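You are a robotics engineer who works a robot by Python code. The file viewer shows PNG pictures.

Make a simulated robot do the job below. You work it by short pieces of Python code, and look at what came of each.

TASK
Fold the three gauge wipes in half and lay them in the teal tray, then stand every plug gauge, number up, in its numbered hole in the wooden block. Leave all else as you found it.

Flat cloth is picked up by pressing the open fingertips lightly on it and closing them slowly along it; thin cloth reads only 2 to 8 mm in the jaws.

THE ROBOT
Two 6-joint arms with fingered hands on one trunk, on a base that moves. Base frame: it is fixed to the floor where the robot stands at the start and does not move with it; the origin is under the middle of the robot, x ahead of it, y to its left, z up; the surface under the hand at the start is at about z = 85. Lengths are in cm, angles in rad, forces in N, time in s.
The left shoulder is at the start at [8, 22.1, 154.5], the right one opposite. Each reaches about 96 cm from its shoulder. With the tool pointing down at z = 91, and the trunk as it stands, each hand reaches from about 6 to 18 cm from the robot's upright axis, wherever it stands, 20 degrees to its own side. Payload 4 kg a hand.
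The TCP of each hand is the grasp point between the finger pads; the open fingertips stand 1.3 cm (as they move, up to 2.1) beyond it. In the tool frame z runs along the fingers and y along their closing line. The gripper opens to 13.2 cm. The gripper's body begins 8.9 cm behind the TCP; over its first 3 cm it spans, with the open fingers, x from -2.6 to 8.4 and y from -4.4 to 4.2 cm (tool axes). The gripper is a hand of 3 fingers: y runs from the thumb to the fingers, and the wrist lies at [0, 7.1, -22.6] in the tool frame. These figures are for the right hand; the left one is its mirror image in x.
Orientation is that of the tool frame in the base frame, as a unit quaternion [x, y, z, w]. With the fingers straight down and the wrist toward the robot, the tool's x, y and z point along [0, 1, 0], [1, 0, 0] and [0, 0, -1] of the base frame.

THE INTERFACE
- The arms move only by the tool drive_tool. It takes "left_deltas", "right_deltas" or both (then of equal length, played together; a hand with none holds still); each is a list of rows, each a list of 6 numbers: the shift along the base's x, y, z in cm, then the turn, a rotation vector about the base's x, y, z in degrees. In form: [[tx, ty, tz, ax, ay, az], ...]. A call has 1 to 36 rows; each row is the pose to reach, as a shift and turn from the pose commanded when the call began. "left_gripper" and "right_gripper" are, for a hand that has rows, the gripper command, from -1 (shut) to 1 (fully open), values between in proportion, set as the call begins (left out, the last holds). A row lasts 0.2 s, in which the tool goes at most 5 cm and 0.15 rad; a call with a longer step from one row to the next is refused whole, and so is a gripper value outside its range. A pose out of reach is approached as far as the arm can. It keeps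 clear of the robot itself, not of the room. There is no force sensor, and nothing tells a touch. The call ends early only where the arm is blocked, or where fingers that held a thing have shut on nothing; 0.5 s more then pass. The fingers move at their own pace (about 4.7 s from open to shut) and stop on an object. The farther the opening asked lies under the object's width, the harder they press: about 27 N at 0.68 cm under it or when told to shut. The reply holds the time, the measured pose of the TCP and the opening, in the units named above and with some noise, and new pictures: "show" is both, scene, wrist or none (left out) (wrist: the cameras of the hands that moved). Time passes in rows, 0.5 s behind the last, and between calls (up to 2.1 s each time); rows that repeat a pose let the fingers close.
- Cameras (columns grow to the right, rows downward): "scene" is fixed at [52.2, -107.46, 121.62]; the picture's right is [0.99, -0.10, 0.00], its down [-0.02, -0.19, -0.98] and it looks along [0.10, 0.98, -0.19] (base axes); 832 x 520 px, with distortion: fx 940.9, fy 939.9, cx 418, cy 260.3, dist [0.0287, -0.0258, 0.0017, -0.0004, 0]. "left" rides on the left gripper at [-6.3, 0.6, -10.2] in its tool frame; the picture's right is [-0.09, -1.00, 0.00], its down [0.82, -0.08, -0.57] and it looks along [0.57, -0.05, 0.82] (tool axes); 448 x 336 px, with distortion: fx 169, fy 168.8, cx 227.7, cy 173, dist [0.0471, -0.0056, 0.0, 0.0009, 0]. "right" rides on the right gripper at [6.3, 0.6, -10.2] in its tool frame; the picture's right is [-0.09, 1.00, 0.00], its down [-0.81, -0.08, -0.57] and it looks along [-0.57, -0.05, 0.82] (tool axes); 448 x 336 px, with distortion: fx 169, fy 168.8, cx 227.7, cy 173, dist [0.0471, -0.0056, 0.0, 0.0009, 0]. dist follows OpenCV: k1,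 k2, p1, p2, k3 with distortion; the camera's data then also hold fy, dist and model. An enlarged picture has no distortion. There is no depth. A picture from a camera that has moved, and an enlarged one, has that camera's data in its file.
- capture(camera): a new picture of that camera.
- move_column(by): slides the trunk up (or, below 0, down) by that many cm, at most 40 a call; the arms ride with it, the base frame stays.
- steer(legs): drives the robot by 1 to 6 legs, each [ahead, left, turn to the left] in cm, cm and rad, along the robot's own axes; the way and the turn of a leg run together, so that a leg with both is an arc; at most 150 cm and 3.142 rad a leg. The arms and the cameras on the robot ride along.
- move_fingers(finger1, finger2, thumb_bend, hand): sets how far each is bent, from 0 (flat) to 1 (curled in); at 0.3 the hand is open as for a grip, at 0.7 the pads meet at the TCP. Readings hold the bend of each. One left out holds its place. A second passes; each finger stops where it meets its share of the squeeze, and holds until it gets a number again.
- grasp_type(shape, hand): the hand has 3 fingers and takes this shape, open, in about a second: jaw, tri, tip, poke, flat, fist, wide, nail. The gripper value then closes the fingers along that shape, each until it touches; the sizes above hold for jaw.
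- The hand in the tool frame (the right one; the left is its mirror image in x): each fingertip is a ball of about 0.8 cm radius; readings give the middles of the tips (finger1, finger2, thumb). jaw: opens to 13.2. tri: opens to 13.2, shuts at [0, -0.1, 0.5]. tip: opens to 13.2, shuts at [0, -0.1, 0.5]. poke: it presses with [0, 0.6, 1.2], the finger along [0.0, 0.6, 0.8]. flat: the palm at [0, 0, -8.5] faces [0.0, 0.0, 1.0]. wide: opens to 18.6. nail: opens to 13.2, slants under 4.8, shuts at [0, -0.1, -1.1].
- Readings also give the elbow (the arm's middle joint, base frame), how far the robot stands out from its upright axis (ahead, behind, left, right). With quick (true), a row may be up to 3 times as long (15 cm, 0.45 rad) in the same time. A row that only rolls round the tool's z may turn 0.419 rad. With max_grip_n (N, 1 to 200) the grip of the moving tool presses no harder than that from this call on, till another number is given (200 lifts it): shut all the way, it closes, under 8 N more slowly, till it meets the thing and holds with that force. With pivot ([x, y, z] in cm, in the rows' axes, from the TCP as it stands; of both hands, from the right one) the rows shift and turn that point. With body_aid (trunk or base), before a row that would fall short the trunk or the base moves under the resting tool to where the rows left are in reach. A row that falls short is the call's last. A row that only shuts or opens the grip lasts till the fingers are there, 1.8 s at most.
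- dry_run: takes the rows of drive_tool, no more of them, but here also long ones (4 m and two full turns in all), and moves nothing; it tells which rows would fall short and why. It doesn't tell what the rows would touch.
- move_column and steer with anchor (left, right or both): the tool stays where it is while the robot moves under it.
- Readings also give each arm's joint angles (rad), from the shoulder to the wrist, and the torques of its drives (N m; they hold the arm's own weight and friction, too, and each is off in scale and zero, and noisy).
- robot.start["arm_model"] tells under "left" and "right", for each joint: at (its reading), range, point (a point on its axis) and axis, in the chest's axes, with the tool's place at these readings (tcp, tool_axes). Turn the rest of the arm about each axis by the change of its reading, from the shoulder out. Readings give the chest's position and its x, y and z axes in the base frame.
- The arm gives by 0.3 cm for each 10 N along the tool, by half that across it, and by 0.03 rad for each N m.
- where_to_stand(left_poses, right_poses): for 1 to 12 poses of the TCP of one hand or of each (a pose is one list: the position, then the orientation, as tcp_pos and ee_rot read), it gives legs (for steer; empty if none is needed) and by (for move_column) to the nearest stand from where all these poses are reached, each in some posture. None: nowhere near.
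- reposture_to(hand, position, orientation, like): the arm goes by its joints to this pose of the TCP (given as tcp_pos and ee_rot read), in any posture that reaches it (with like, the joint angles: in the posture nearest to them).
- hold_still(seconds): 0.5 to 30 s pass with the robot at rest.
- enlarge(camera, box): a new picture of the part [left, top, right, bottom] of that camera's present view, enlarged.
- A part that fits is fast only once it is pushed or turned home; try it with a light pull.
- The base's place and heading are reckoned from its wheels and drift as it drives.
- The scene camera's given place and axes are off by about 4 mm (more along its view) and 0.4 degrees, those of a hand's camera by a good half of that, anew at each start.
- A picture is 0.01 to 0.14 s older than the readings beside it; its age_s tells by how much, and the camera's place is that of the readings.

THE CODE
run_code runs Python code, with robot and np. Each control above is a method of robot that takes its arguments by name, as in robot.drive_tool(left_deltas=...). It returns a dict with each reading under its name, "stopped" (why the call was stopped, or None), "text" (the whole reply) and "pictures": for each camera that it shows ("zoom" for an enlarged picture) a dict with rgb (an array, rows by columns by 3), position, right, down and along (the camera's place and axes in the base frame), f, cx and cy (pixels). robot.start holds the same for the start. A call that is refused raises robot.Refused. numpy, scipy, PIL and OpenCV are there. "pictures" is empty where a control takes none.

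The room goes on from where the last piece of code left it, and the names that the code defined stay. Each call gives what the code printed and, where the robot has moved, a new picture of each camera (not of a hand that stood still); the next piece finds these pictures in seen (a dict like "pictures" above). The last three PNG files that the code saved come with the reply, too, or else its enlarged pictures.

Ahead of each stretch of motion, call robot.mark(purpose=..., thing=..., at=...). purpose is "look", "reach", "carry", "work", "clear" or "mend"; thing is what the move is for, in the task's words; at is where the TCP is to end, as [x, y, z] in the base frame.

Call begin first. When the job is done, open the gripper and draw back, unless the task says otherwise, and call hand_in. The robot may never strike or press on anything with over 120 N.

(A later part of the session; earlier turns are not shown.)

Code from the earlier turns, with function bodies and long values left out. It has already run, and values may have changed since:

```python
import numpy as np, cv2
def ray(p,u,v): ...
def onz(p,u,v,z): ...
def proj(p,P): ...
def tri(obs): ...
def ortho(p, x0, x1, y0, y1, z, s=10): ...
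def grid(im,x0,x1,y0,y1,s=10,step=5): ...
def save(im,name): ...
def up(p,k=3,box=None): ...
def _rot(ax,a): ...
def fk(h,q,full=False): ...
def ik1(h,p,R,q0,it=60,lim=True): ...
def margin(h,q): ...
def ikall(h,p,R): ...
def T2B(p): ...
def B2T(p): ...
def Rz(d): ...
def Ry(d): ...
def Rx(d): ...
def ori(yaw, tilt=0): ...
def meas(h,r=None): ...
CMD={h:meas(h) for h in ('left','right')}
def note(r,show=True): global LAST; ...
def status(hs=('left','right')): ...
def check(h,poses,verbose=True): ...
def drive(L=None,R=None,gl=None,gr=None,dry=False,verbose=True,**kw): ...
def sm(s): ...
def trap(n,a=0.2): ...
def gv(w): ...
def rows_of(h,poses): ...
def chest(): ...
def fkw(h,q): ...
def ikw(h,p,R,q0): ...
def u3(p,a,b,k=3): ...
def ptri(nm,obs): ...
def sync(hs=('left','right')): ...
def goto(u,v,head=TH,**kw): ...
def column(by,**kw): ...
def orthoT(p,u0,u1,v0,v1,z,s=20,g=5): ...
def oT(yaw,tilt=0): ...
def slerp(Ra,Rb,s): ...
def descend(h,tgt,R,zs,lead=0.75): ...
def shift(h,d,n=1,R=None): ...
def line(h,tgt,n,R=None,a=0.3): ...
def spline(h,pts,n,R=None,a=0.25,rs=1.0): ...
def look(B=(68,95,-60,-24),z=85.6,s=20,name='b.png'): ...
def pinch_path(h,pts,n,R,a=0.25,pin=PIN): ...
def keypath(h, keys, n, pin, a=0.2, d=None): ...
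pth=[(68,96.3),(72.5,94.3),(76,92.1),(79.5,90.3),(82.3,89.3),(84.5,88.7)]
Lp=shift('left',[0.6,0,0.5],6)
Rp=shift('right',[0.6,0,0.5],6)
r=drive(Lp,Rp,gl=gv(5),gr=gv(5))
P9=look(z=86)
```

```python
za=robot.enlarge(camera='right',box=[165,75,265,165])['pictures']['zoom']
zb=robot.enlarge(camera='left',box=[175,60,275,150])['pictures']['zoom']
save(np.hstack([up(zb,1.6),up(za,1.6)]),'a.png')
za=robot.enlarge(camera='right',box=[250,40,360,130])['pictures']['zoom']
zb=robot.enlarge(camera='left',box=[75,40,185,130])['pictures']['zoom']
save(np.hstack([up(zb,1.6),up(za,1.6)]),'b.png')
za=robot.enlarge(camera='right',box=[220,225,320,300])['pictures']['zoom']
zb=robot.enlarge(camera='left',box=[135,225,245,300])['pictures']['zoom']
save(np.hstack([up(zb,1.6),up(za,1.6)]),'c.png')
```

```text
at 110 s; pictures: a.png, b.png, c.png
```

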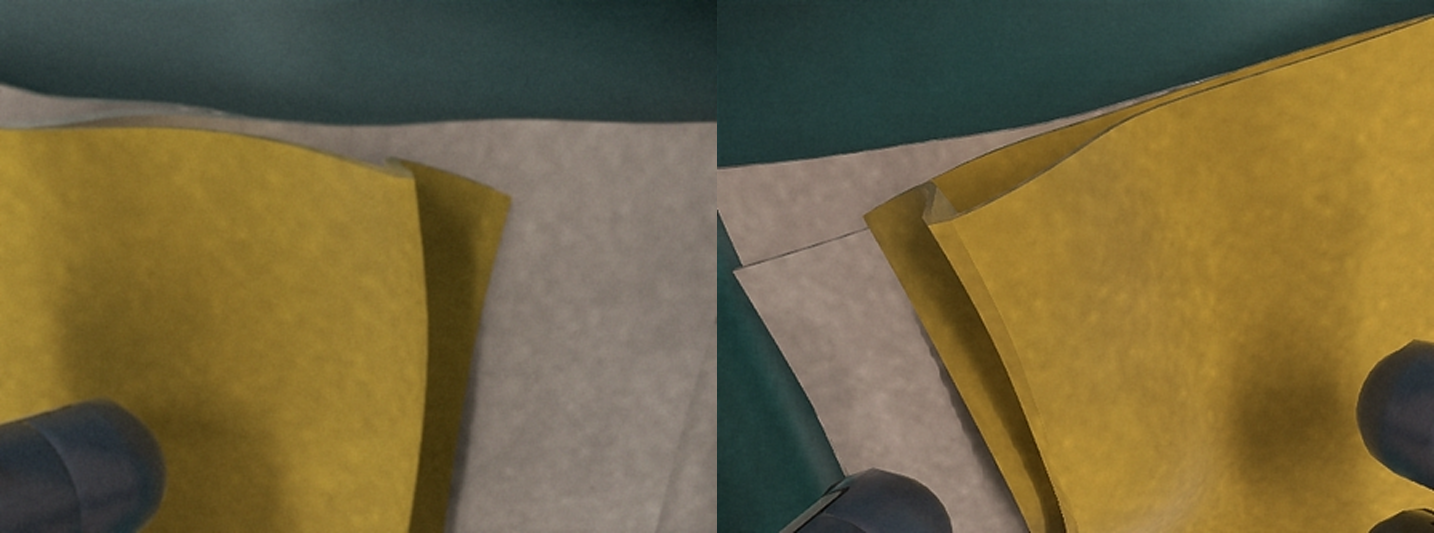

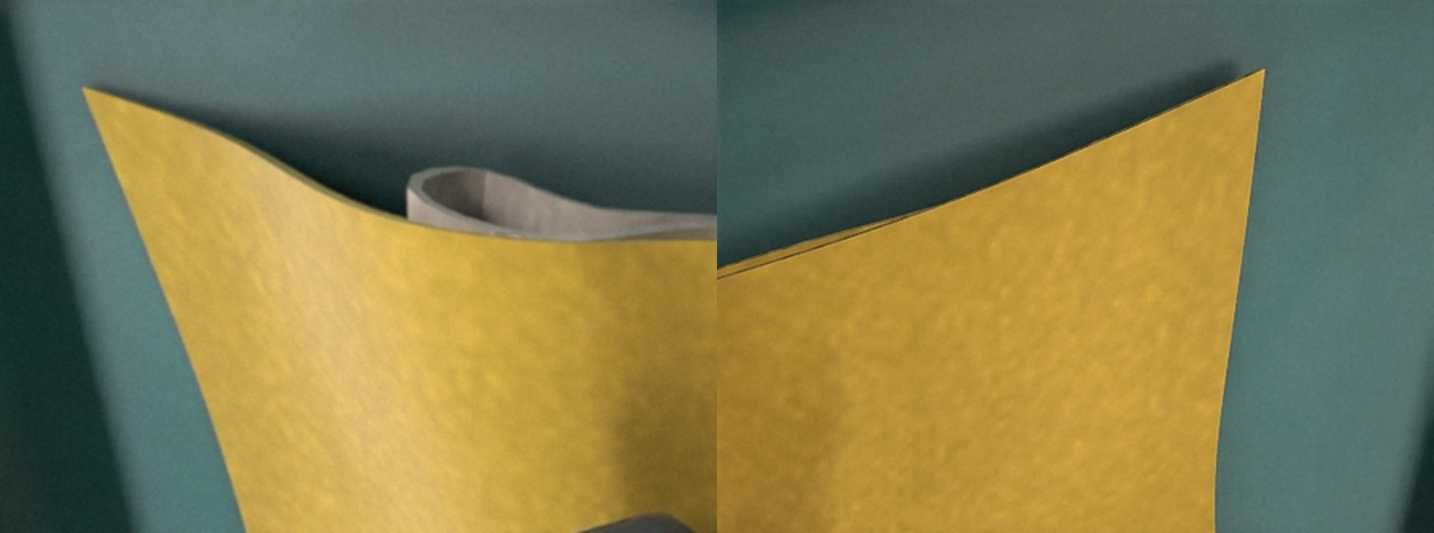

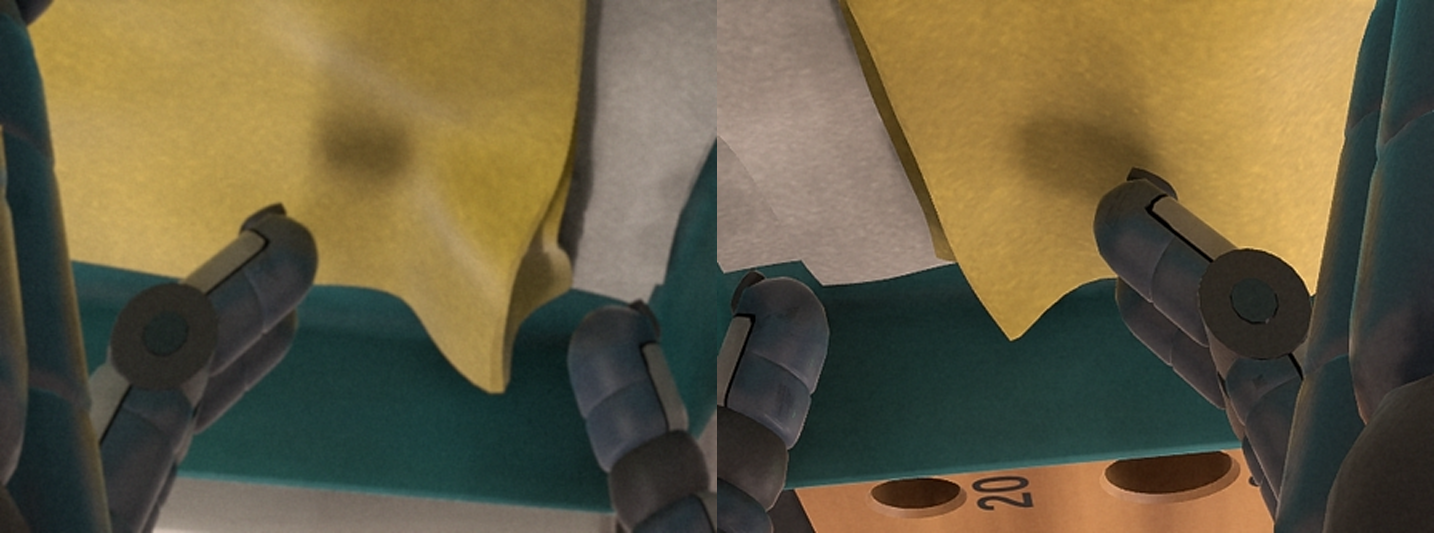

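```python
a=B2T(CMD['left'][0]);b=B2T(CMD['right'][0])
Lp=spline('left',[a+[-0.5,0,3],a+[-6,0.8,6.5],[68,-30,96],[57,-27.3,94.5]],18,oT(180,0),0.3)
Rp=spline('right',[b+[-0.5,0,3],b+[-6,0.6,6.5],[68,-46.8,96],[57,-44.3,94.5]],18,oT(180,0),0.3)
r=drive(Lp,Rp,dry=True)
robot.mark(purpose='clear',thing='yellow gauge wipe',at=T2B([73,-40,96]).tolist())
if 'every row is in reach' in r['text']:
    r=drive(Lp[:9],Rp[:9],verbose=False)
    Pw=look(z=86,name='c.png')
    za=robot.enlarge(camera='right',box=[80,60,260,260])['pictures']['zoom']
    zb=robot.enlarge(camera='left',box=[200,50,380,250])['pictures']['zoom']
    save(np.hstack([up(zb,1.6),up(za,1.6)]),'a.png')
    robot.mark(purpose='reach',thing='pink gauge wipe',at=T2B([55.3,-12.6,86.4]).tolist())
    r=drive(Lp[9:],Rp[9:])
    r=goto(10.0,-14.0)
    P9=look((38,74,-31,5),85.1)
```

```text
left n 18 ikerr 0.0001 margin 0.17 dq 0.17 step 2.91 ang 0.012 qend [-0.36 -0.01  2.13 -0.23 -1.46 -2.83]
right n 18 ikerr 0.0000 margin 0.13 dq 0.15 step 2.89 ang 0.014 qend [-0.43  0.02  2.1  -0.27 -1.47 -2.78]
every row is in reach
left fingertips at the last pose, as now bent (base frame): [[47.8, -35.7, 94.0], [47.4, -38.1, 94.0], [54.2, -38.1, 94.1]]
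right fingertips at the last pose, as now bent (base frame): [[44.2, -54.8, 94.1], [44.6, -52.4, 94.1], [51.0, -54.9, 94.2]]
t 114.4 stopped None base [2.36, -38.15, -0.198] chest [2.75, -38.08, 140.02] out [54.0, 29.0, 31.0, 32.0]
  left T [ 57.   -27.25  94.54] err [-0.    0.05  0.04] rot err [0.16 0.02 0.05] gap 5.06 q [-0.36 -0.02  2.14 -0.24 -1.46 -2.83]
     tips [[-1.1, 3.28, 0.5], [1.23, 3.28, 0.52], [-0.05, -3.44, 0.29]] tq [ 2.    8.29  6.56 -0.11  0.2  -0.09]
  right T [ 56.99 -44.25  94.6 ] err [-0.01  0.05  0.1 ] rot err [ 0.1  -0.23 -0.02] gap 5.06 q [-0.44  0.01  2.11 -0.27 -1.47 -2.77]
     tips [[1.17, 3.29, 0.56], [-1.17, 3.35, 0.44], [0.01, -3.36, 0.4]] tq [-0.63  8.11  7.61 -0.34  0.5   0.16]
leg [0.401520899923925, 23.02578211591151, 0.008631776158615267]
t 116.9 stopped None base [7.26, -15.77, -0.191] chest [7.52, -15.66, 140.02] out [54.0, 29.0, 31.0, 32.0]
  left T [57.37 -3.97 94.55] err [0. 0. 0.] rot err [0. 0. 0.] gap 5.06 q [-0.36 -0.02  2.14 -0.24 -1.46 -2.83]
     tips [[-1.1, 3.28, 0.5], [1.23, 3.28, 0.52], [-0.05, -3.44, 0.29]] tq [ 1.63  9.04  6.68 -0.16  0.26 -0.08]
  right T [ 57.49 -20.96  94.61] err [0. 0. 0.] rot err [0. 0. 0.] gap 5.06 q [-0.44  0.01  2.11 -0.27 -1.47 -2.77]
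     tips [[1.17, 3.29, 0.56], [-1.17, 3.35, 0.44], [0.01, -3.36, 0.4]] tq [-0.07  8.12  8.51 -0.32  0.51 -0.03]
base T [ 10.1  -14.12   0.  ] -10.943493886998723
at 117 s; pictures: scene, right, left, c.png, a.png, b.png
```

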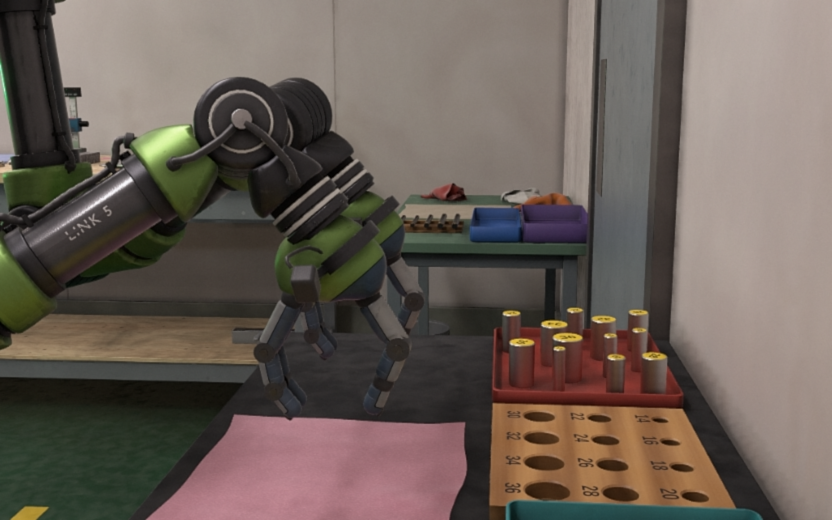

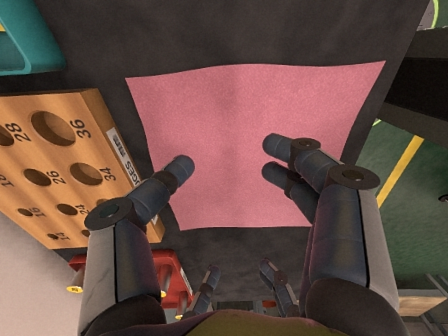

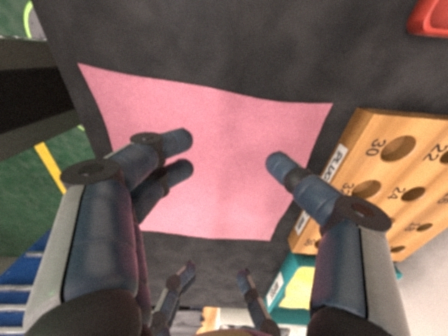

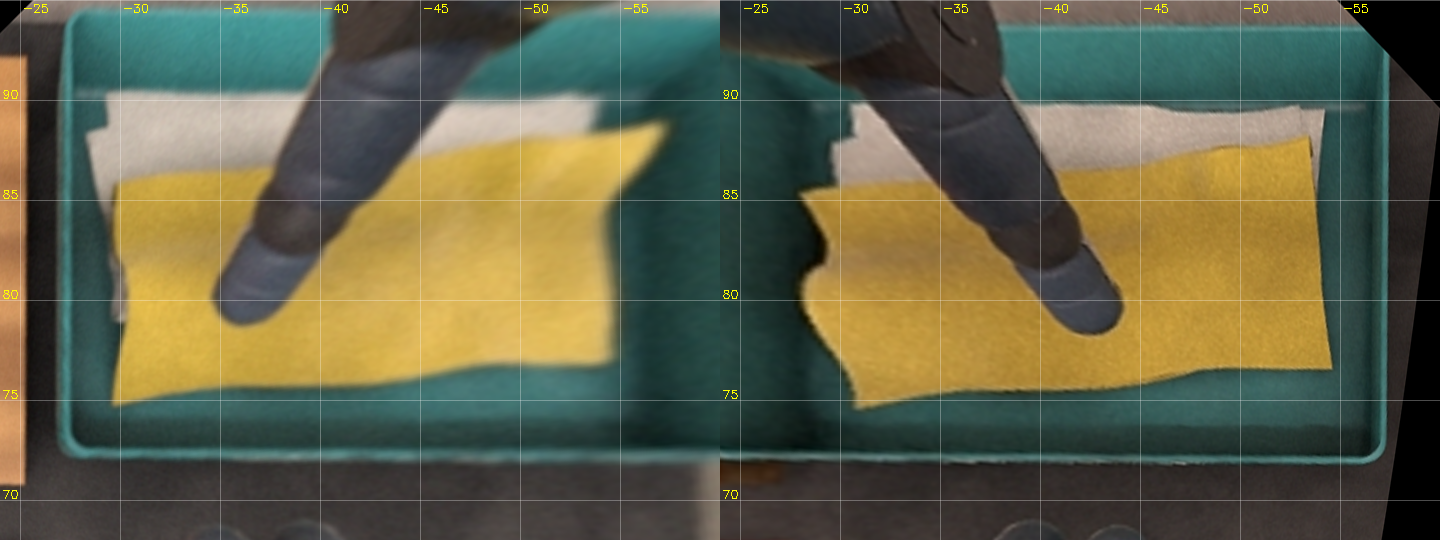

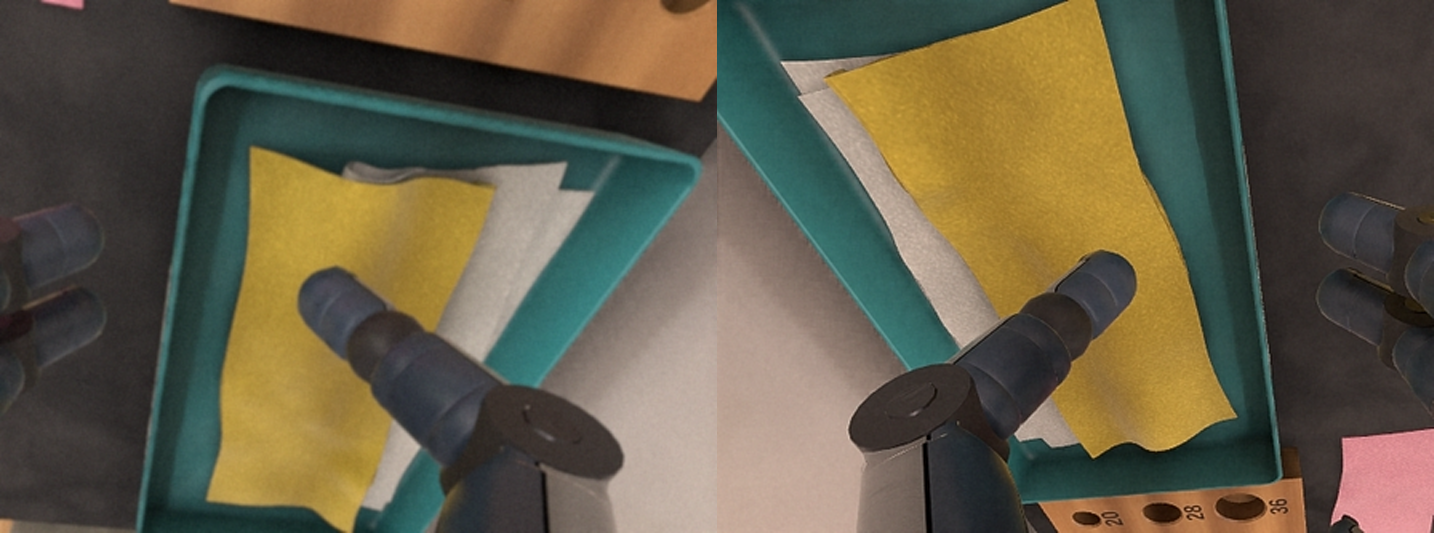

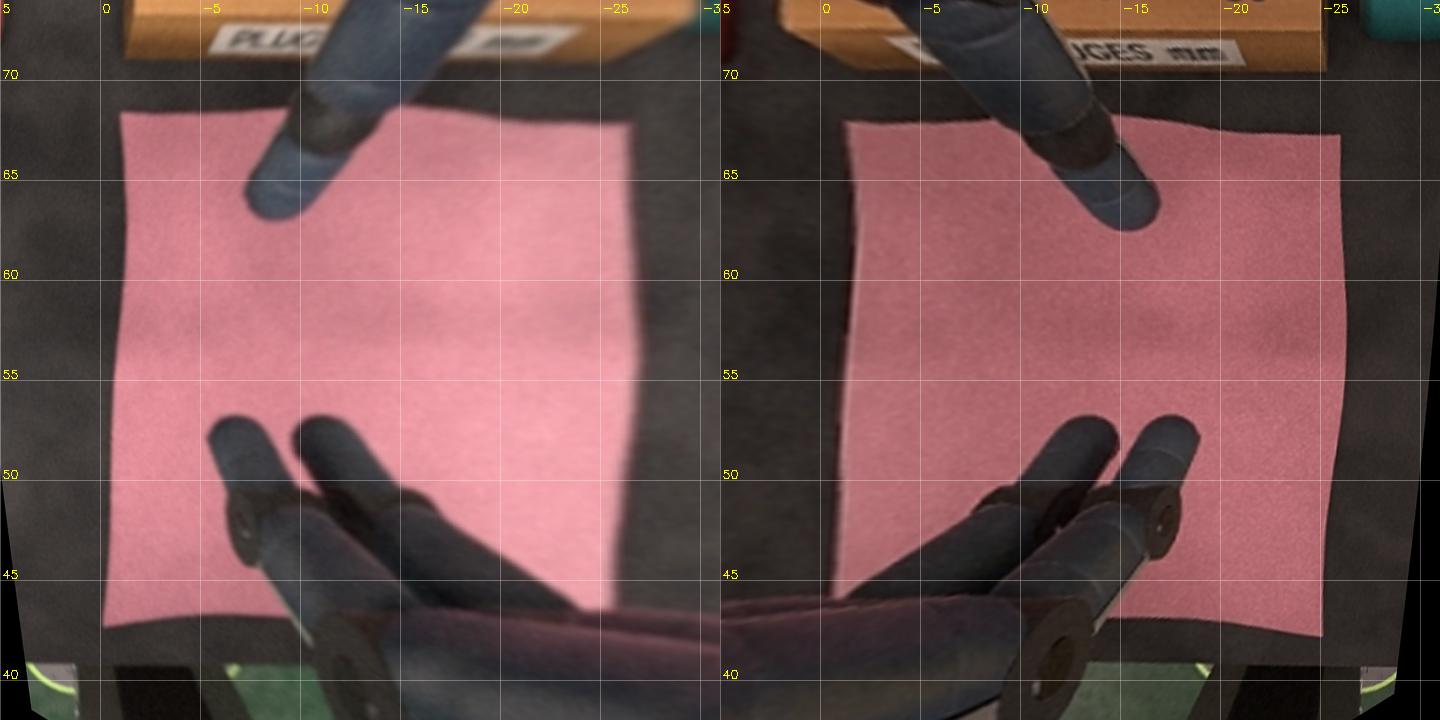

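```python
fr=[0.08,0.27,0.5,0.72,0.87,0.95,0.99,1]
Lp=descend('left',[55.75,-5.1,86.36],oT(180),fr,0.65);Rp=descend('right',[55.2,-22.1,86.34],oT(180),fr,0.65)
check('left',Lp);check('right',Rp)
r=drive(Lp,Rp)
robot.mark(purpose='work',thing='pink gauge wipe',at=T2B([55.5,-13.6,86.4]).tolist())
r=drive([CMD['left']]*2,[CMD['right']]*2,gl=gv(3.8),gr=gv(3.8))
zz=robot.enlarge(camera='scene',box=[180,380,480,520])
```

```text
left n 8 ikerr 0.0001 margin 0.22 dq 0.05 step 1.97 ang 0.002 qend [-0.4  -0.11  1.98 -0.27 -1.23 -2.73]
right n 8 ikerr 0.0001 margin 0.26 dq 0.05 step 2.04 ang 0.002 qend [-0.43 -0.11  1.98 -0.29 -1.24 -2.71]
t 118.8 stopped None base [7.26, -15.78, -0.191] chest [7.45, -15.57, 140.03] out [53.0, 29.0, 32.0, 32.0]
  left T [55.74 -5.06 86.48] err [-0.01  0.04  0.12] rot err [ 0.15  0.18 -0.02] gap 5.08 q [-0.41 -0.11  1.99 -0.28 -1.24 -2.73]
     tips [[-1.1, 3.28, 0.5], [1.23, 3.28, 0.52], [0.0, -3.42, 0.44]] tq [ 1.17  6.7   6.13  0.14  0.24 -0.12]
  right T [ 55.18 -22.06  86.51] err [-0.02  0.04  0.17] rot err [-0.   -0.   -0.02] gap 5.06 q [-0.44 -0.12  2.   -0.29 -1.24 -2.7 ]
     tips [[1.17, 3.29, 0.56], [-1.17, 3.35, 0.44], [0.01, -3.36, 0.4]] tq [0.45 5.05 6.86 0.02 0.3  0.05]
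t 120.0 stopped stopped in row 2 (left hand): the held thing left the tool; the commanded pose is now the measured one base [7.26, -15.78, -0.191] chest [7.48, -15.59, 140.02] out [52.0, 29.0, 32.0, 32.0]
  left T [55.75 -5.09 86.44] err [0.   0.01 0.08] rot err [ 0.15  0.18 -0.02] gap 3.7 q [-0.41 -0.11  1.99 -0.28 -1.24 -2.73]
     tips [[-1.16, 2.64, 0.51], [1.19, 2.36, 0.57], [-0.01, -2.69, 0.28]] tq [ 1.27  6.86  6.67  0.13 -0.01 -0.18]
  right T [ 55.22 -22.07  86.43] err [0.02 0.03 0.09] rot err [-0.   -0.   -0.02] gap 3.61 q [-0.44 -0.12  2.   -0.29 -1.24 -2.7 ]
     tips [[1.18, 2.4, 0.34], [-1.25, 2.49, 0.36], [0.04, -2.6, 0.46]] tq [-0.65  6.39  8.04 -0.15  0.12  0.03]
STOPPED stopped in row 2 (left hand): the held thing left the tool; the commanded pose is now the measured one clock: 120.0
left_tcp_pos: [53.8, -15.49, 86.44]
left_ee_rot: [-0.637, 0.771, 0.002, 0.0]
left_finger_gap: 3.7
left_shape: jaw
left_bend: [0.6, 0.6, 0.59]
left_fingertips: [[-1.16, 2.64, 0.51], [1.19, 2.36, 0.57], [-0.01, -2.69, 0.28]]
left_joint angles: [-0.41, -0.113, 0.0, 1.993, -0.276, -1.237, -2.728]
left_joint torques: [1.27, 6.86, -0.84, 6.67, 0.13, -0.01, -0.18]
left_elbow: [18.9, 4.9, 102.3]
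right_tcp_pos: [50.08, -32.07, 86.43]
right_ee_rot: [-0.637, 0.771, 0.0, 0.0]
right_finger_gap: 3.61
right_shape: jaw
right_bend: [0.6, 0.6, 0.59]
right_fingertips: [[1.18, 2.4, 0.34], [-1.25, 2.4
at 121 s; pictures: scene, right, left, 163_zoom.png
```

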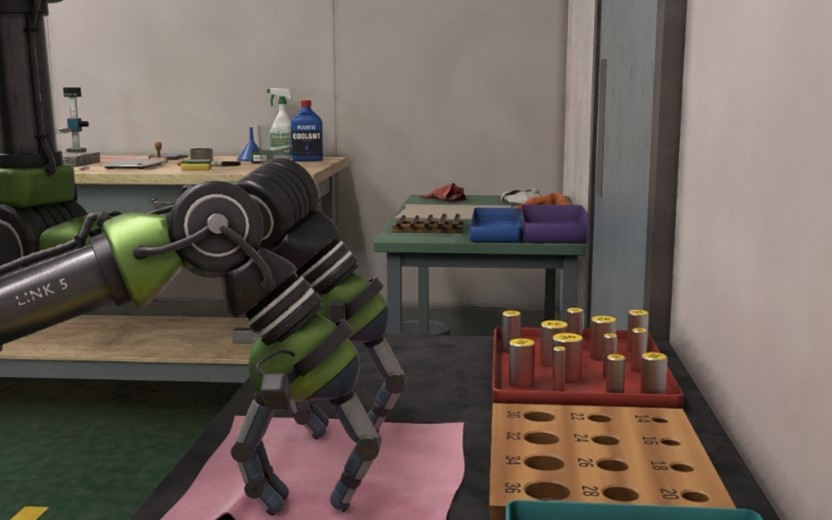

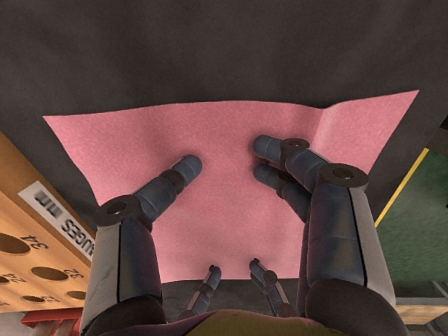

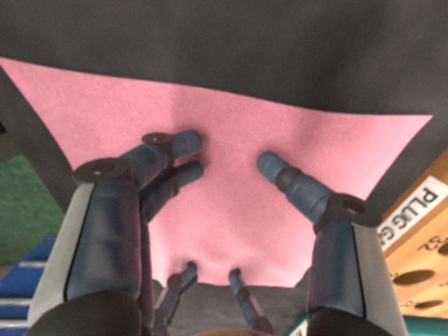

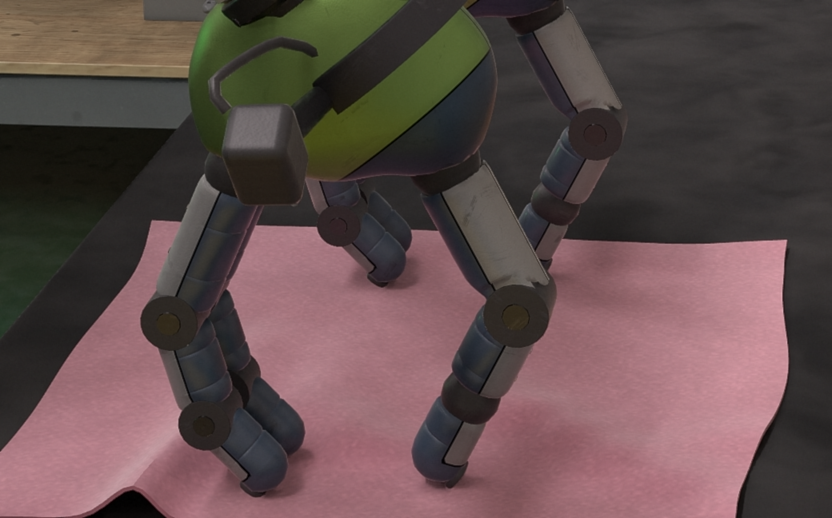

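```python
sync()
robot.mark(purpose='mend',thing='pink gauge wipe',at=T2B([55.5,-13.6,86.3]).tolist())
r=drive([CMD['left']]*2,[CMD['right']]*2,gl=gv(5.2),gr=gv(5.2))
if r['stopped']: sync()
Lp=shift('left',[0,0,-0.2])*2;Rp=shift('right',[0,0,-0.2])*2
r=drive(Lp,Rp)
zz=robot.enlarge(camera='scene',box=[180,380,480,520])
```

```text
t 121.8 stopped None base [7.24, -15.78, -0.191] chest [7.47, -15.59, 140.01] out [53.0, 29.0, 32.0, 32.0]
  left T [55.75 -5.09 86.39] err [ 0.    0.   -0.05] rot err [-0.02  0.16  0.  ] gap 4.3 q [-0.41 -0.11  1.99 -0.28 -1.24 -2.73]
     tips [[-1.18, 2.82, 0.42], [1.21, 2.9, 0.43], [0.02, -2.56, 0.12]] tq [ 1.65  7.42  6.39 -0.11  0.24 -0.1 ]
  right T [ 55.2  -22.07  86.43] err [-0.02 -0.    0.  ] rot err [-0.02  0.16  0.  ] gap 4.26 q [-0.44 -0.12  2.   -0.29 -1.24 -2.7 ]
     tips [[1.17, 2.71, 0.45], [-1.2, 2.92, 0.36], [0.02, -2.69, 0.27]] tq [0.38 6.03 8.   0.   0.11 0.01]
t 122.7 stopped None base [7.26, -15.78, -0.191] chest [7.46, -15.58, 140.03] out [53.0, 29.0, 32.0, 32.0]
  left T [55.81 -5.1  86.44] err [ 0.05 -0.01  0.2 ] rot err [-0.02  0.16  0.  ] gap 5.27 q [-0.41 -0.11  1.99 -0.27 -1.24 -2.73]
     tips [[-1.21, 3.35, 0.5], [1.17, 3.41, 0.47], [-0.01, -3.42, 0.41]] tq [ 2.03  4.62  4.67  0.3  -0.14 -0.09]
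  right T [ 55.3  -22.06  86.51] err [0.08 0.01 0.28] rot err [-0.02  0.16  0.  ] gap 5.2 q [-0.43 -0.12  2.   -0.29 -1.24 -2.7 ]
     tips [[1.24, 3.44, 0.42], [-1.17, 3.43, 0.53], [0.0, -3.55, 0.36]] tq [ 1.19  3.59  4.36  0.18 -0.31  0.06]
at 123 s; pictures: scene, right, left, 167_zoom.png
```

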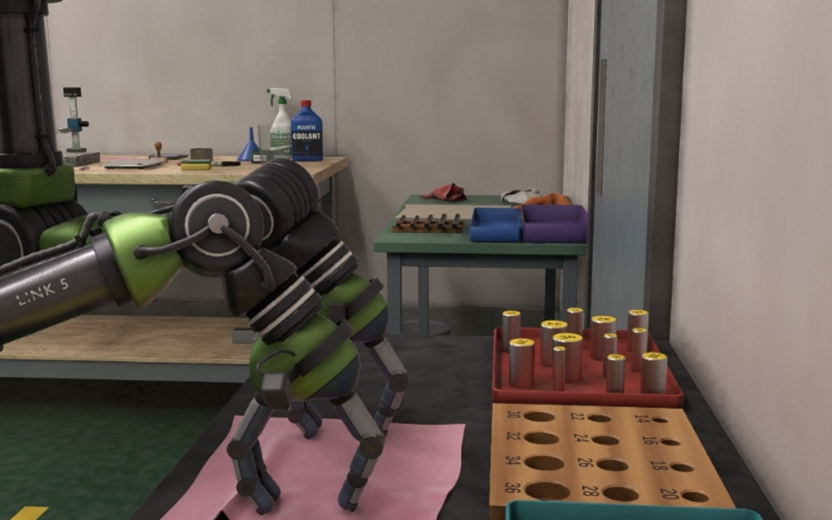

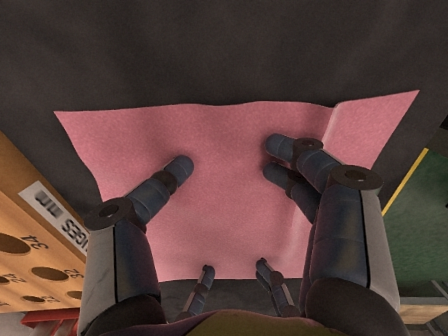

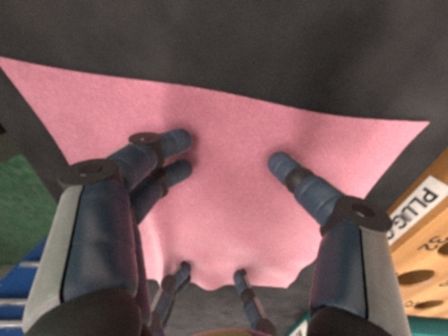

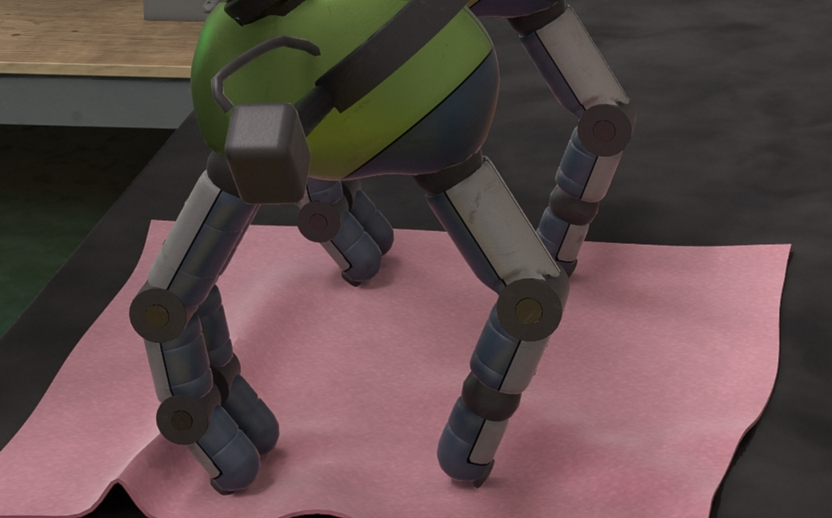

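```python
P9=look((38,74,-31,5),85.1)
```

```text
at 123 s; pictures: b.png
```

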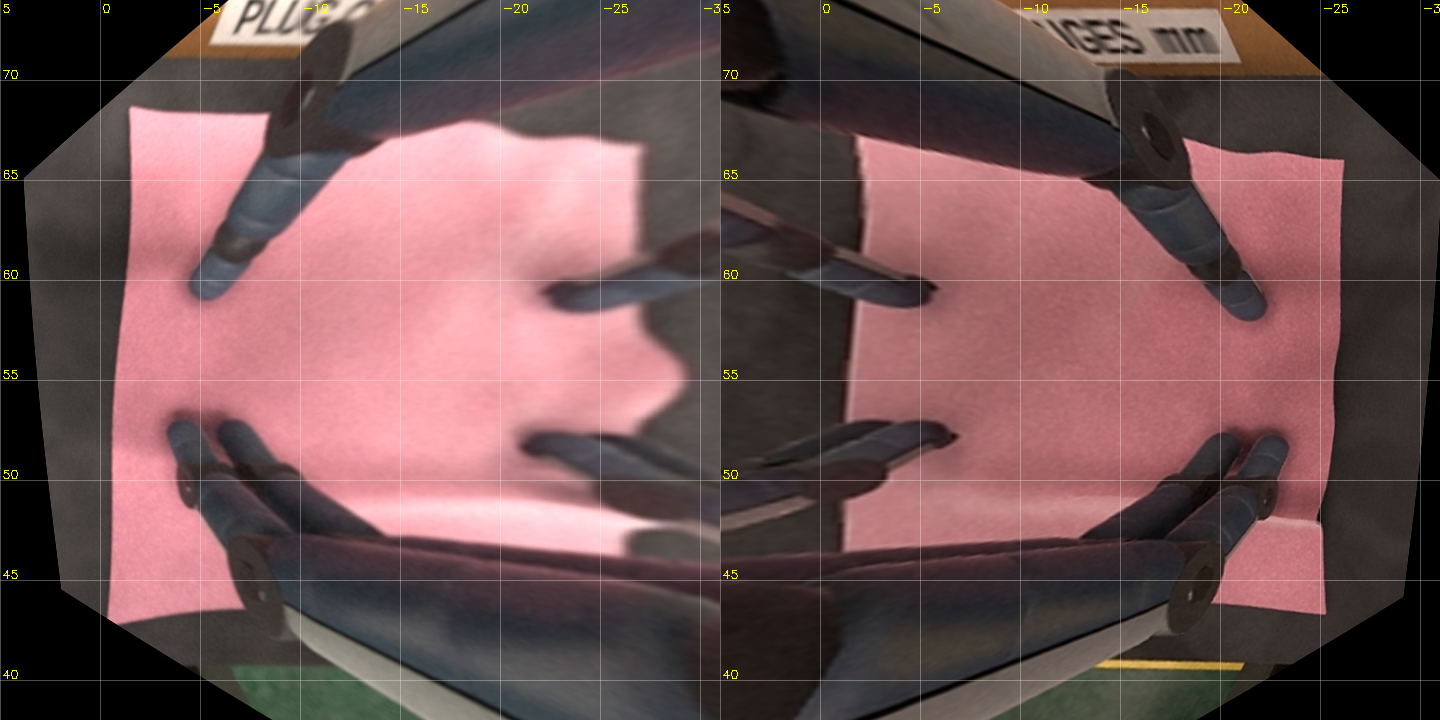

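```python
b=B2T(CMD['right'][0])
Rp=[(T2B(b+d),CMD['right'][1]) for d in np.array([[0,0,0.6],[-0.3,0,0.9],[-0.9,0,0.9],[-1.15,0,0.45],[-1.15,0,0.05],[-1.15,0,0.05]])]
r=drive(None,Rp)
robot.mark(purpose='work',thing='pink gauge wipe',at=T2B([55,-13.6,86.3]).tolist())
Lp=shift('left',[0,0,0.03])*6
r=drive(Lp,[CMD['right']]*6,gl=-1,gr=-1)
print(r['left_bend'],r['right_bend'])
zz=robot.enlarge(camera='scene',box=[180,380,480,520])
```

```text
t 124.3 stopped None base [7.25, -15.78, -0.191] chest [7.39, -15.58, 140.03] out [53.0, 29.0, 32.0, 32.0]
  right T [ 54.06 -22.08  86.5 ] err [-0.01 -0.01  0.22] rot err [-0.02  0.16  0.  ] gap 5.22 q [-0.45 -0.14  2.02 -0.3  -1.25 -2.69]
     tips [[1.25, 3.42, 0.54], [-1.17, 3.43, 0.53], [0.0, -3.55, 0.36]] tq [ 0.26  4.68  5.95 -0.03  0.31  0.08]
t 128.1 stopped None base [7.25, -15.78, -0.191] chest [7.42, -15.57, 140.02] out [51.0, 29.0, 32.0, 32.0]
  left T [55.75 -5.11 86.33] err [-0.01 -0.02  0.06] rot err [0. 0. 0.] gap 1.17 q [-0.41 -0.11  1.99 -0.27 -1.24 -2.73]
     tips [[-1.2, 1.99, 0.25], [1.23, 1.6, 0.27], [-0.01, 0.15, -0.1]] tq [ 2.06  6.89  6.47 -0.3   0.24 -0.16]
  right T [ 54.07 -22.05  86.38] err [-0.    0.02  0.1 ] rot err [0.16 0.02 0.  ] gap 0.97 q [-0.45 -0.15  2.02 -0.3  -1.24 -2.69]
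     tips [[1.17, 1.19, 0.44], [-1.19, 1.29, 0.23], [-0.11, 0.05, -0.1]] tq [ 0.05  4.43  6.44 -0.52  0.13 -0.12]
[0.64, 0.66, 0.76] [0.68, 0.68, 0.79]
at 128 s; pictures: scene, right, left, 173_zoom.png
```

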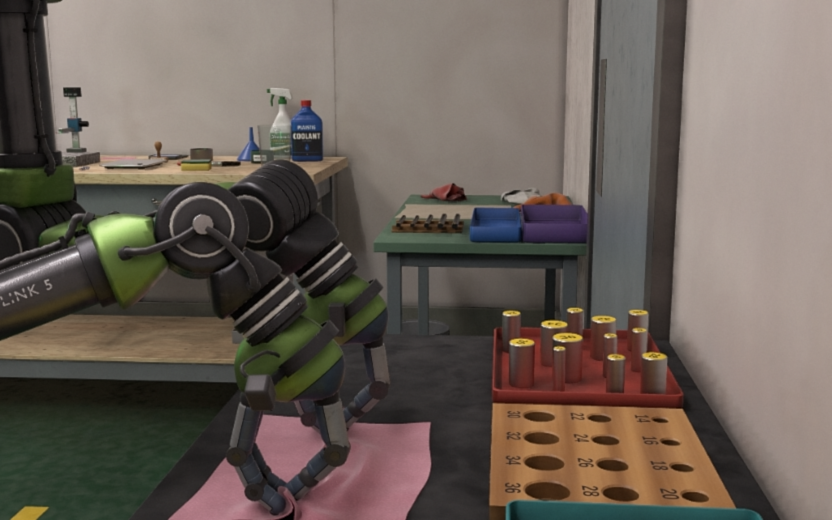

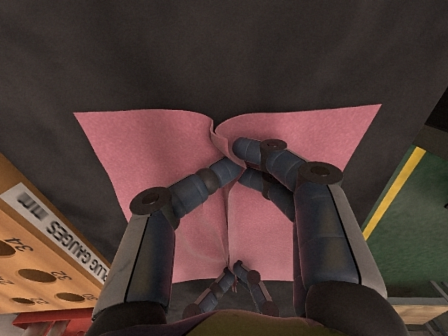

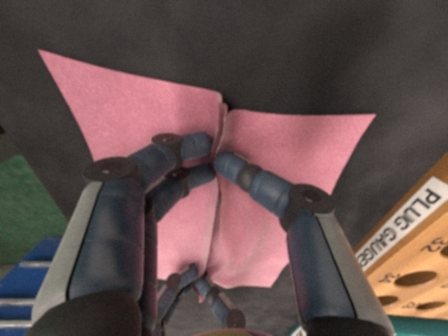

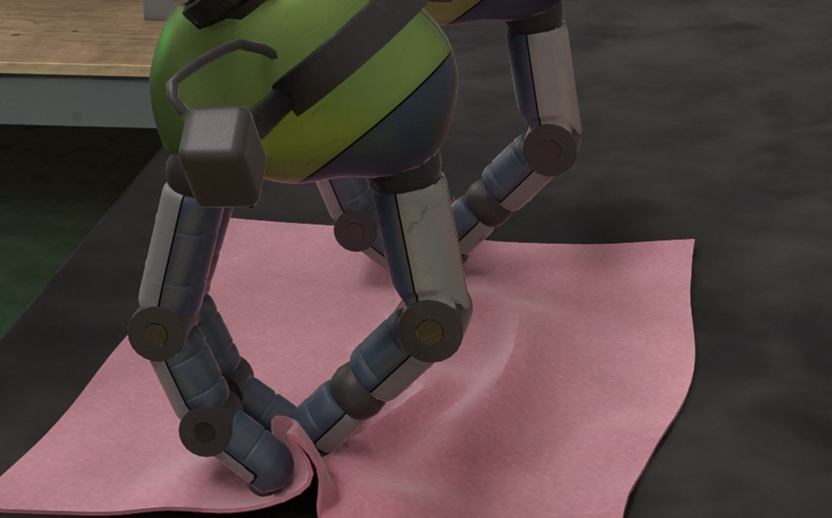

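```python
za=robot.enlarge(camera='right',box=[170,85,300,215])['pictures']['zoom']
zb=robot.enlarge(camera='left',box=[160,80,290,210])['pictures']['zoom']
save(np.hstack([up(zb,1.6),up(za,1.6)]),'a.png')
P9=look((38,74,-31,5),85.1)
```

```text
at 128 s; pictures: a.png, b.png
```

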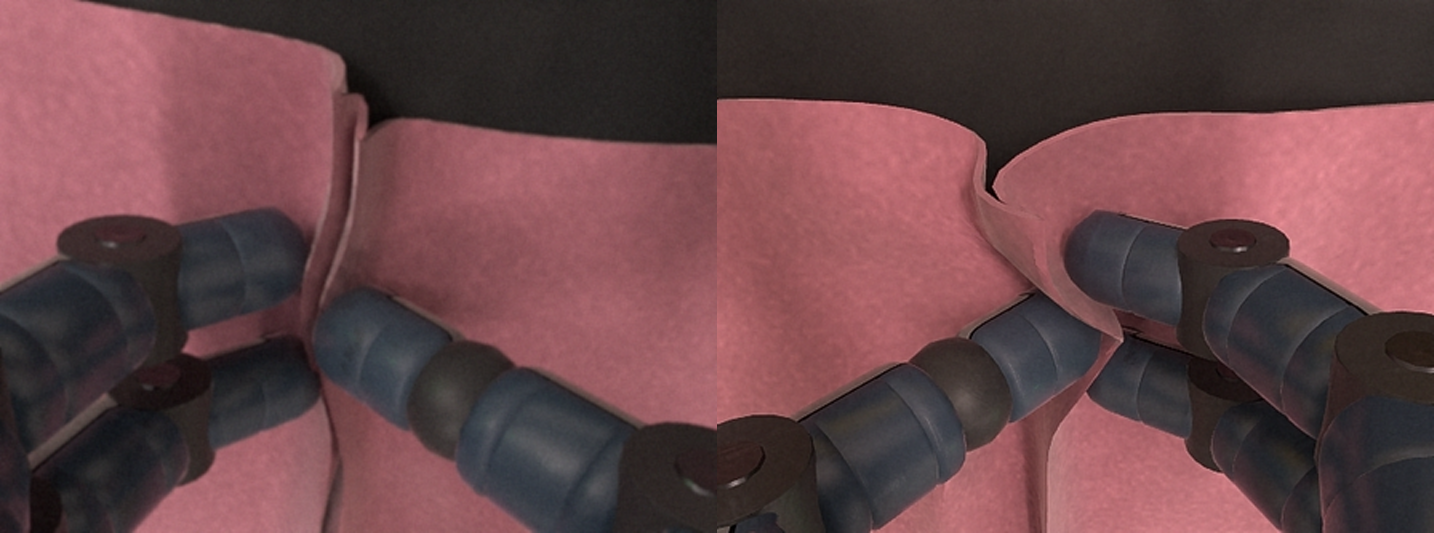

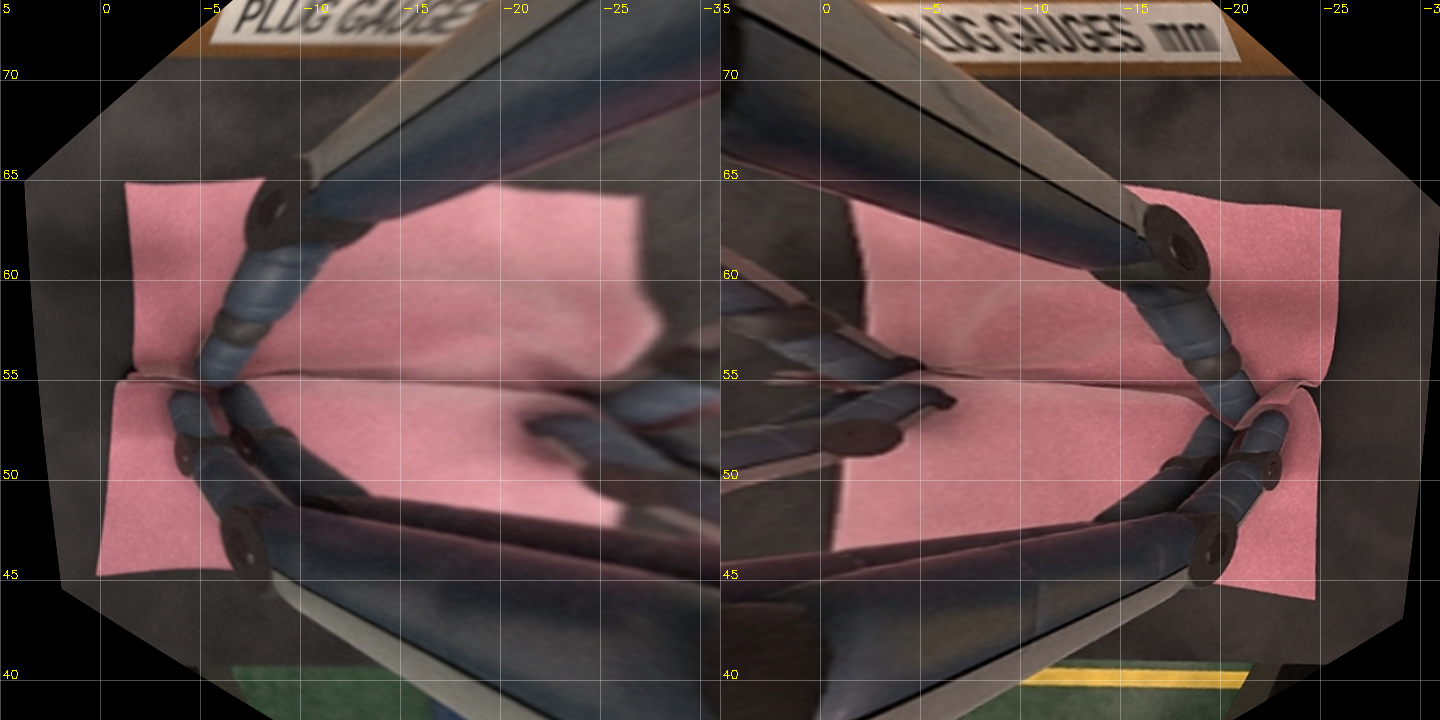

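```python
robot.mark(purpose='work',thing='pink gauge wipe',at=T2B([58,-13.6,98.3]).tolist())
Lp=spline('left',[[55.6,-5.6,88.3],[55.6,-5.6,94],[58.3,-5.6,98.5]],16,oT(183,0),0.3)
Rp=spline('right',[[54.5,-21.6,88.3],[55.0,-21.6,94],[58.0,-21.6,98.5]],16,oT(175,0),0.3)
check('left',Lp);check('right',Rp)
r=drive(Lp,Rp)
zz=robot.enlarge(camera='scene',box=[230,290,500,500])['pictures']['zoom']
P9={c:robot.capture(camera=c)['pictures'][c] for c in ('left','right')}
save(zz['rgb'],'b.png')
save(np.hstack([up(P9['left'],3,(110,30,350,316)),up(P9['right'],3,(110,30,350,316))]),'a.png')
```

```text
left n 16 ikerr 0.0001 margin 0.21 dq 0.04 step 1.19 ang 0.007 qend [-0.4   0.09  2.14 -0.28 -1.59 -2.79]
right n 16 ikerr 0.0001 margin 0.26 dq 0.04 step 1.21 ang 0.012 qend [-0.42  0.09  2.14 -0.32 -1.6  -2.74]
t 131.9 stopped None base [7.25, -15.78, -0.191] chest [7.55, -15.61, 140.02] out [53.0, 29.0, 32.0, 32.0]
  left T [58.28 -5.6  98.52] err [-0.02 -0.    0.02] rot err [-0.11  0.23  0.15] gap 1.01 q [-0.4   0.08  2.16 -0.29 -1.6  -2.79]
     tips [[-1.18, 1.91, 0.44], [1.25, 1.65, 0.35], [0.08, 0.19, 0.04]] tq [ 1.35 10.3   6.18 -0.14  0.32 -0.13]
  right T [ 58.01 -21.63  98.49] err [ 0.01 -0.03 -0.01] rot err [0.24 0.09 0.16] gap 0.92 q [-0.43  0.08  2.16 -0.32 -1.6  -2.75]
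     tips [[1.19, 1.06, 0.45], [-1.17, 1.34, 0.33], [-0.07, 0.03, -0.12]] tq [ 0.2  10.47  7.01 -0.16  0.58 -0.14]
at 132 s; pictures: scene, right, left, b.png, a.png
```

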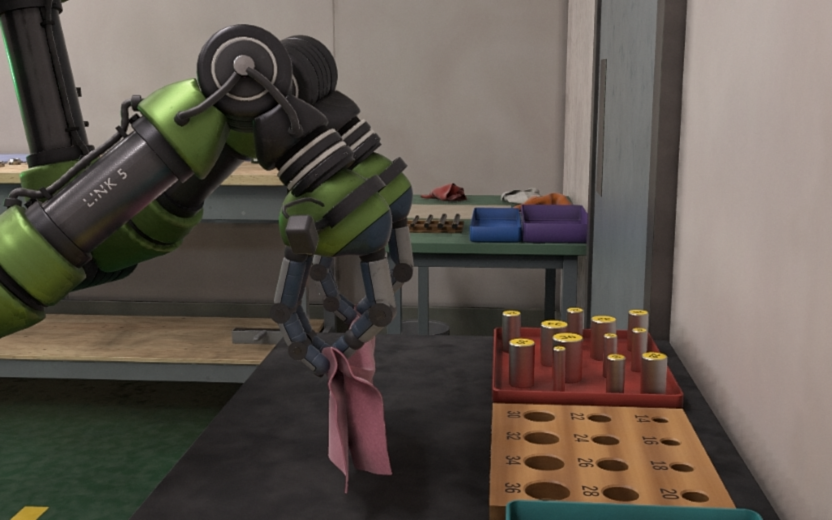

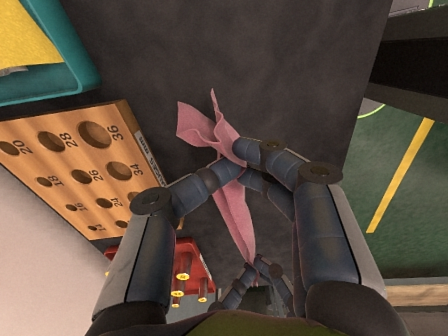

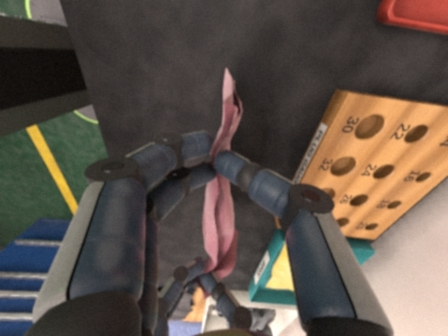

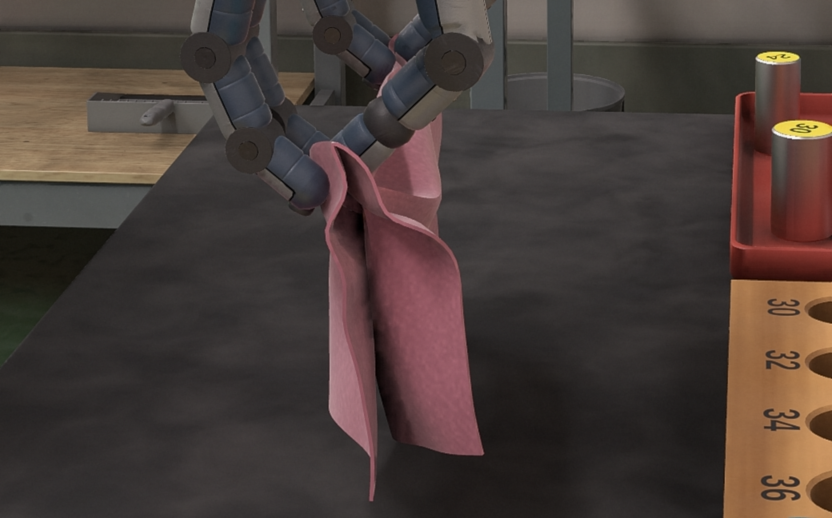

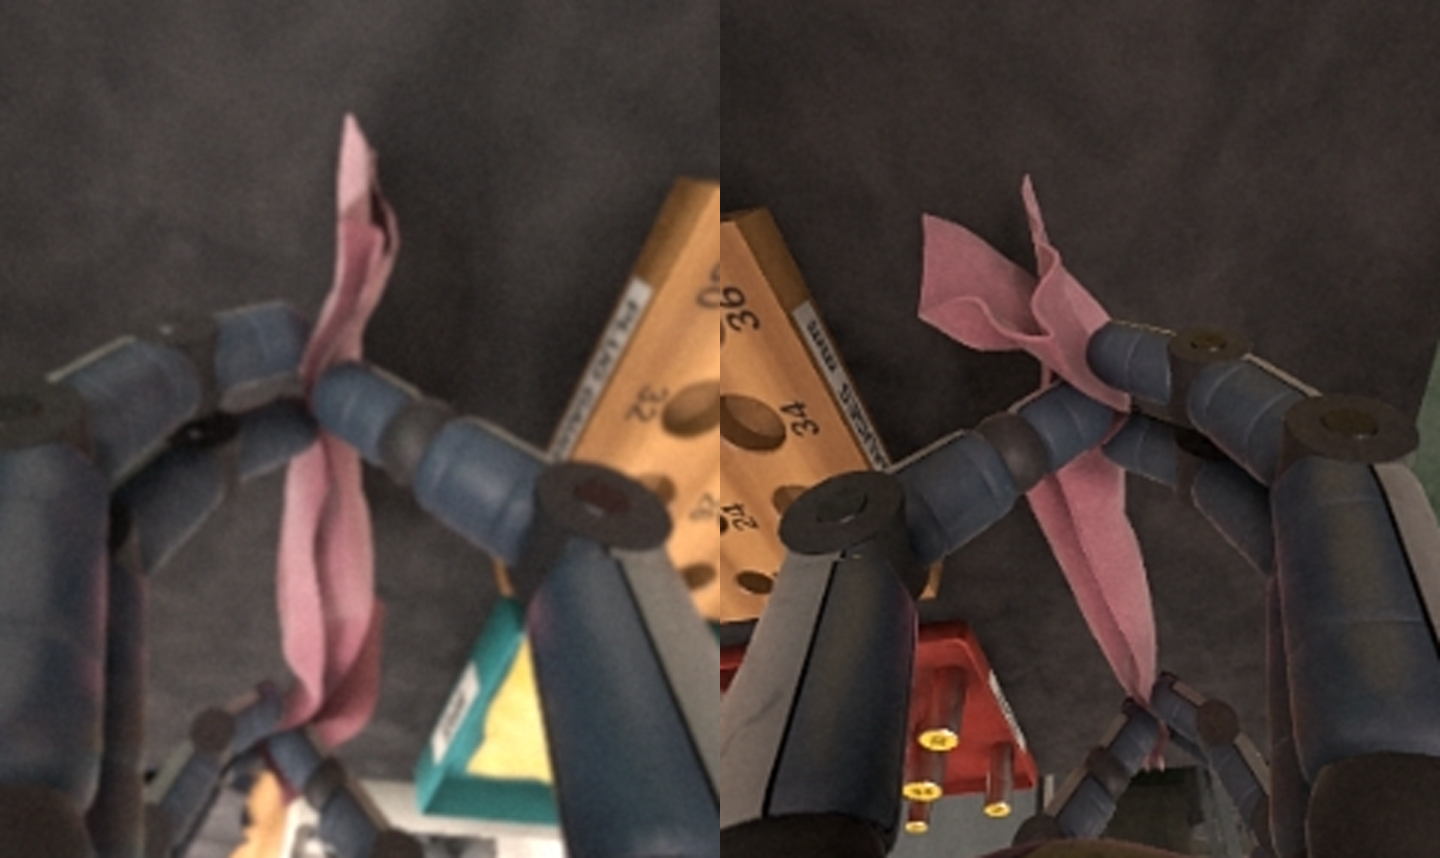

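```python
robot.mark(purpose='carry',thing='pink gauge wipe',at=T2B([84.8,-42,90]).tolist())
r=goto(10.0,-35.3)
P9=look((55,95,-62,-22),88.7,18)
```

```text
leg [-0.07352729891048199, -21.166891596795125, 0.0016317761586152613]
t 134.5 stopped None base [3.1, -36.44, -0.194] chest [3.17, -36.84, 140.02] out [53.0, 29.0, 31.0, 32.0]
  left T [ 58.04 -27.42  98.51] err [0. 0. 0.] rot err [0. 0. 0.] gap 1.01 q [-0.4   0.08  2.16 -0.29 -1.59 -2.79]
     tips [[-1.18, 1.91, 0.44], [1.25, 1.65, 0.35], [0.08, 0.19, 0.04]] tq [ 1.66  9.98  6.04 -0.18  0.24 -0.16]
  right T [ 57.7  -43.43  98.47] err [0. 0. 0.] rot err [0. 0. 0.] gap 0.92 q [-0.43  0.08  2.16 -0.32 -1.6  -2.75]
     tips [[1.19, 1.06, 0.45], [-1.17, 1.34, 0.33], [-0.07, 0.03, -0.12]] tq [ 0.39  8.6   6.52 -0.21  0.49  0.14]
base T [  9.9  -35.21   0.  ] -11.115381225537972
at 135 s; pictures: scene, right, left, b.png
```

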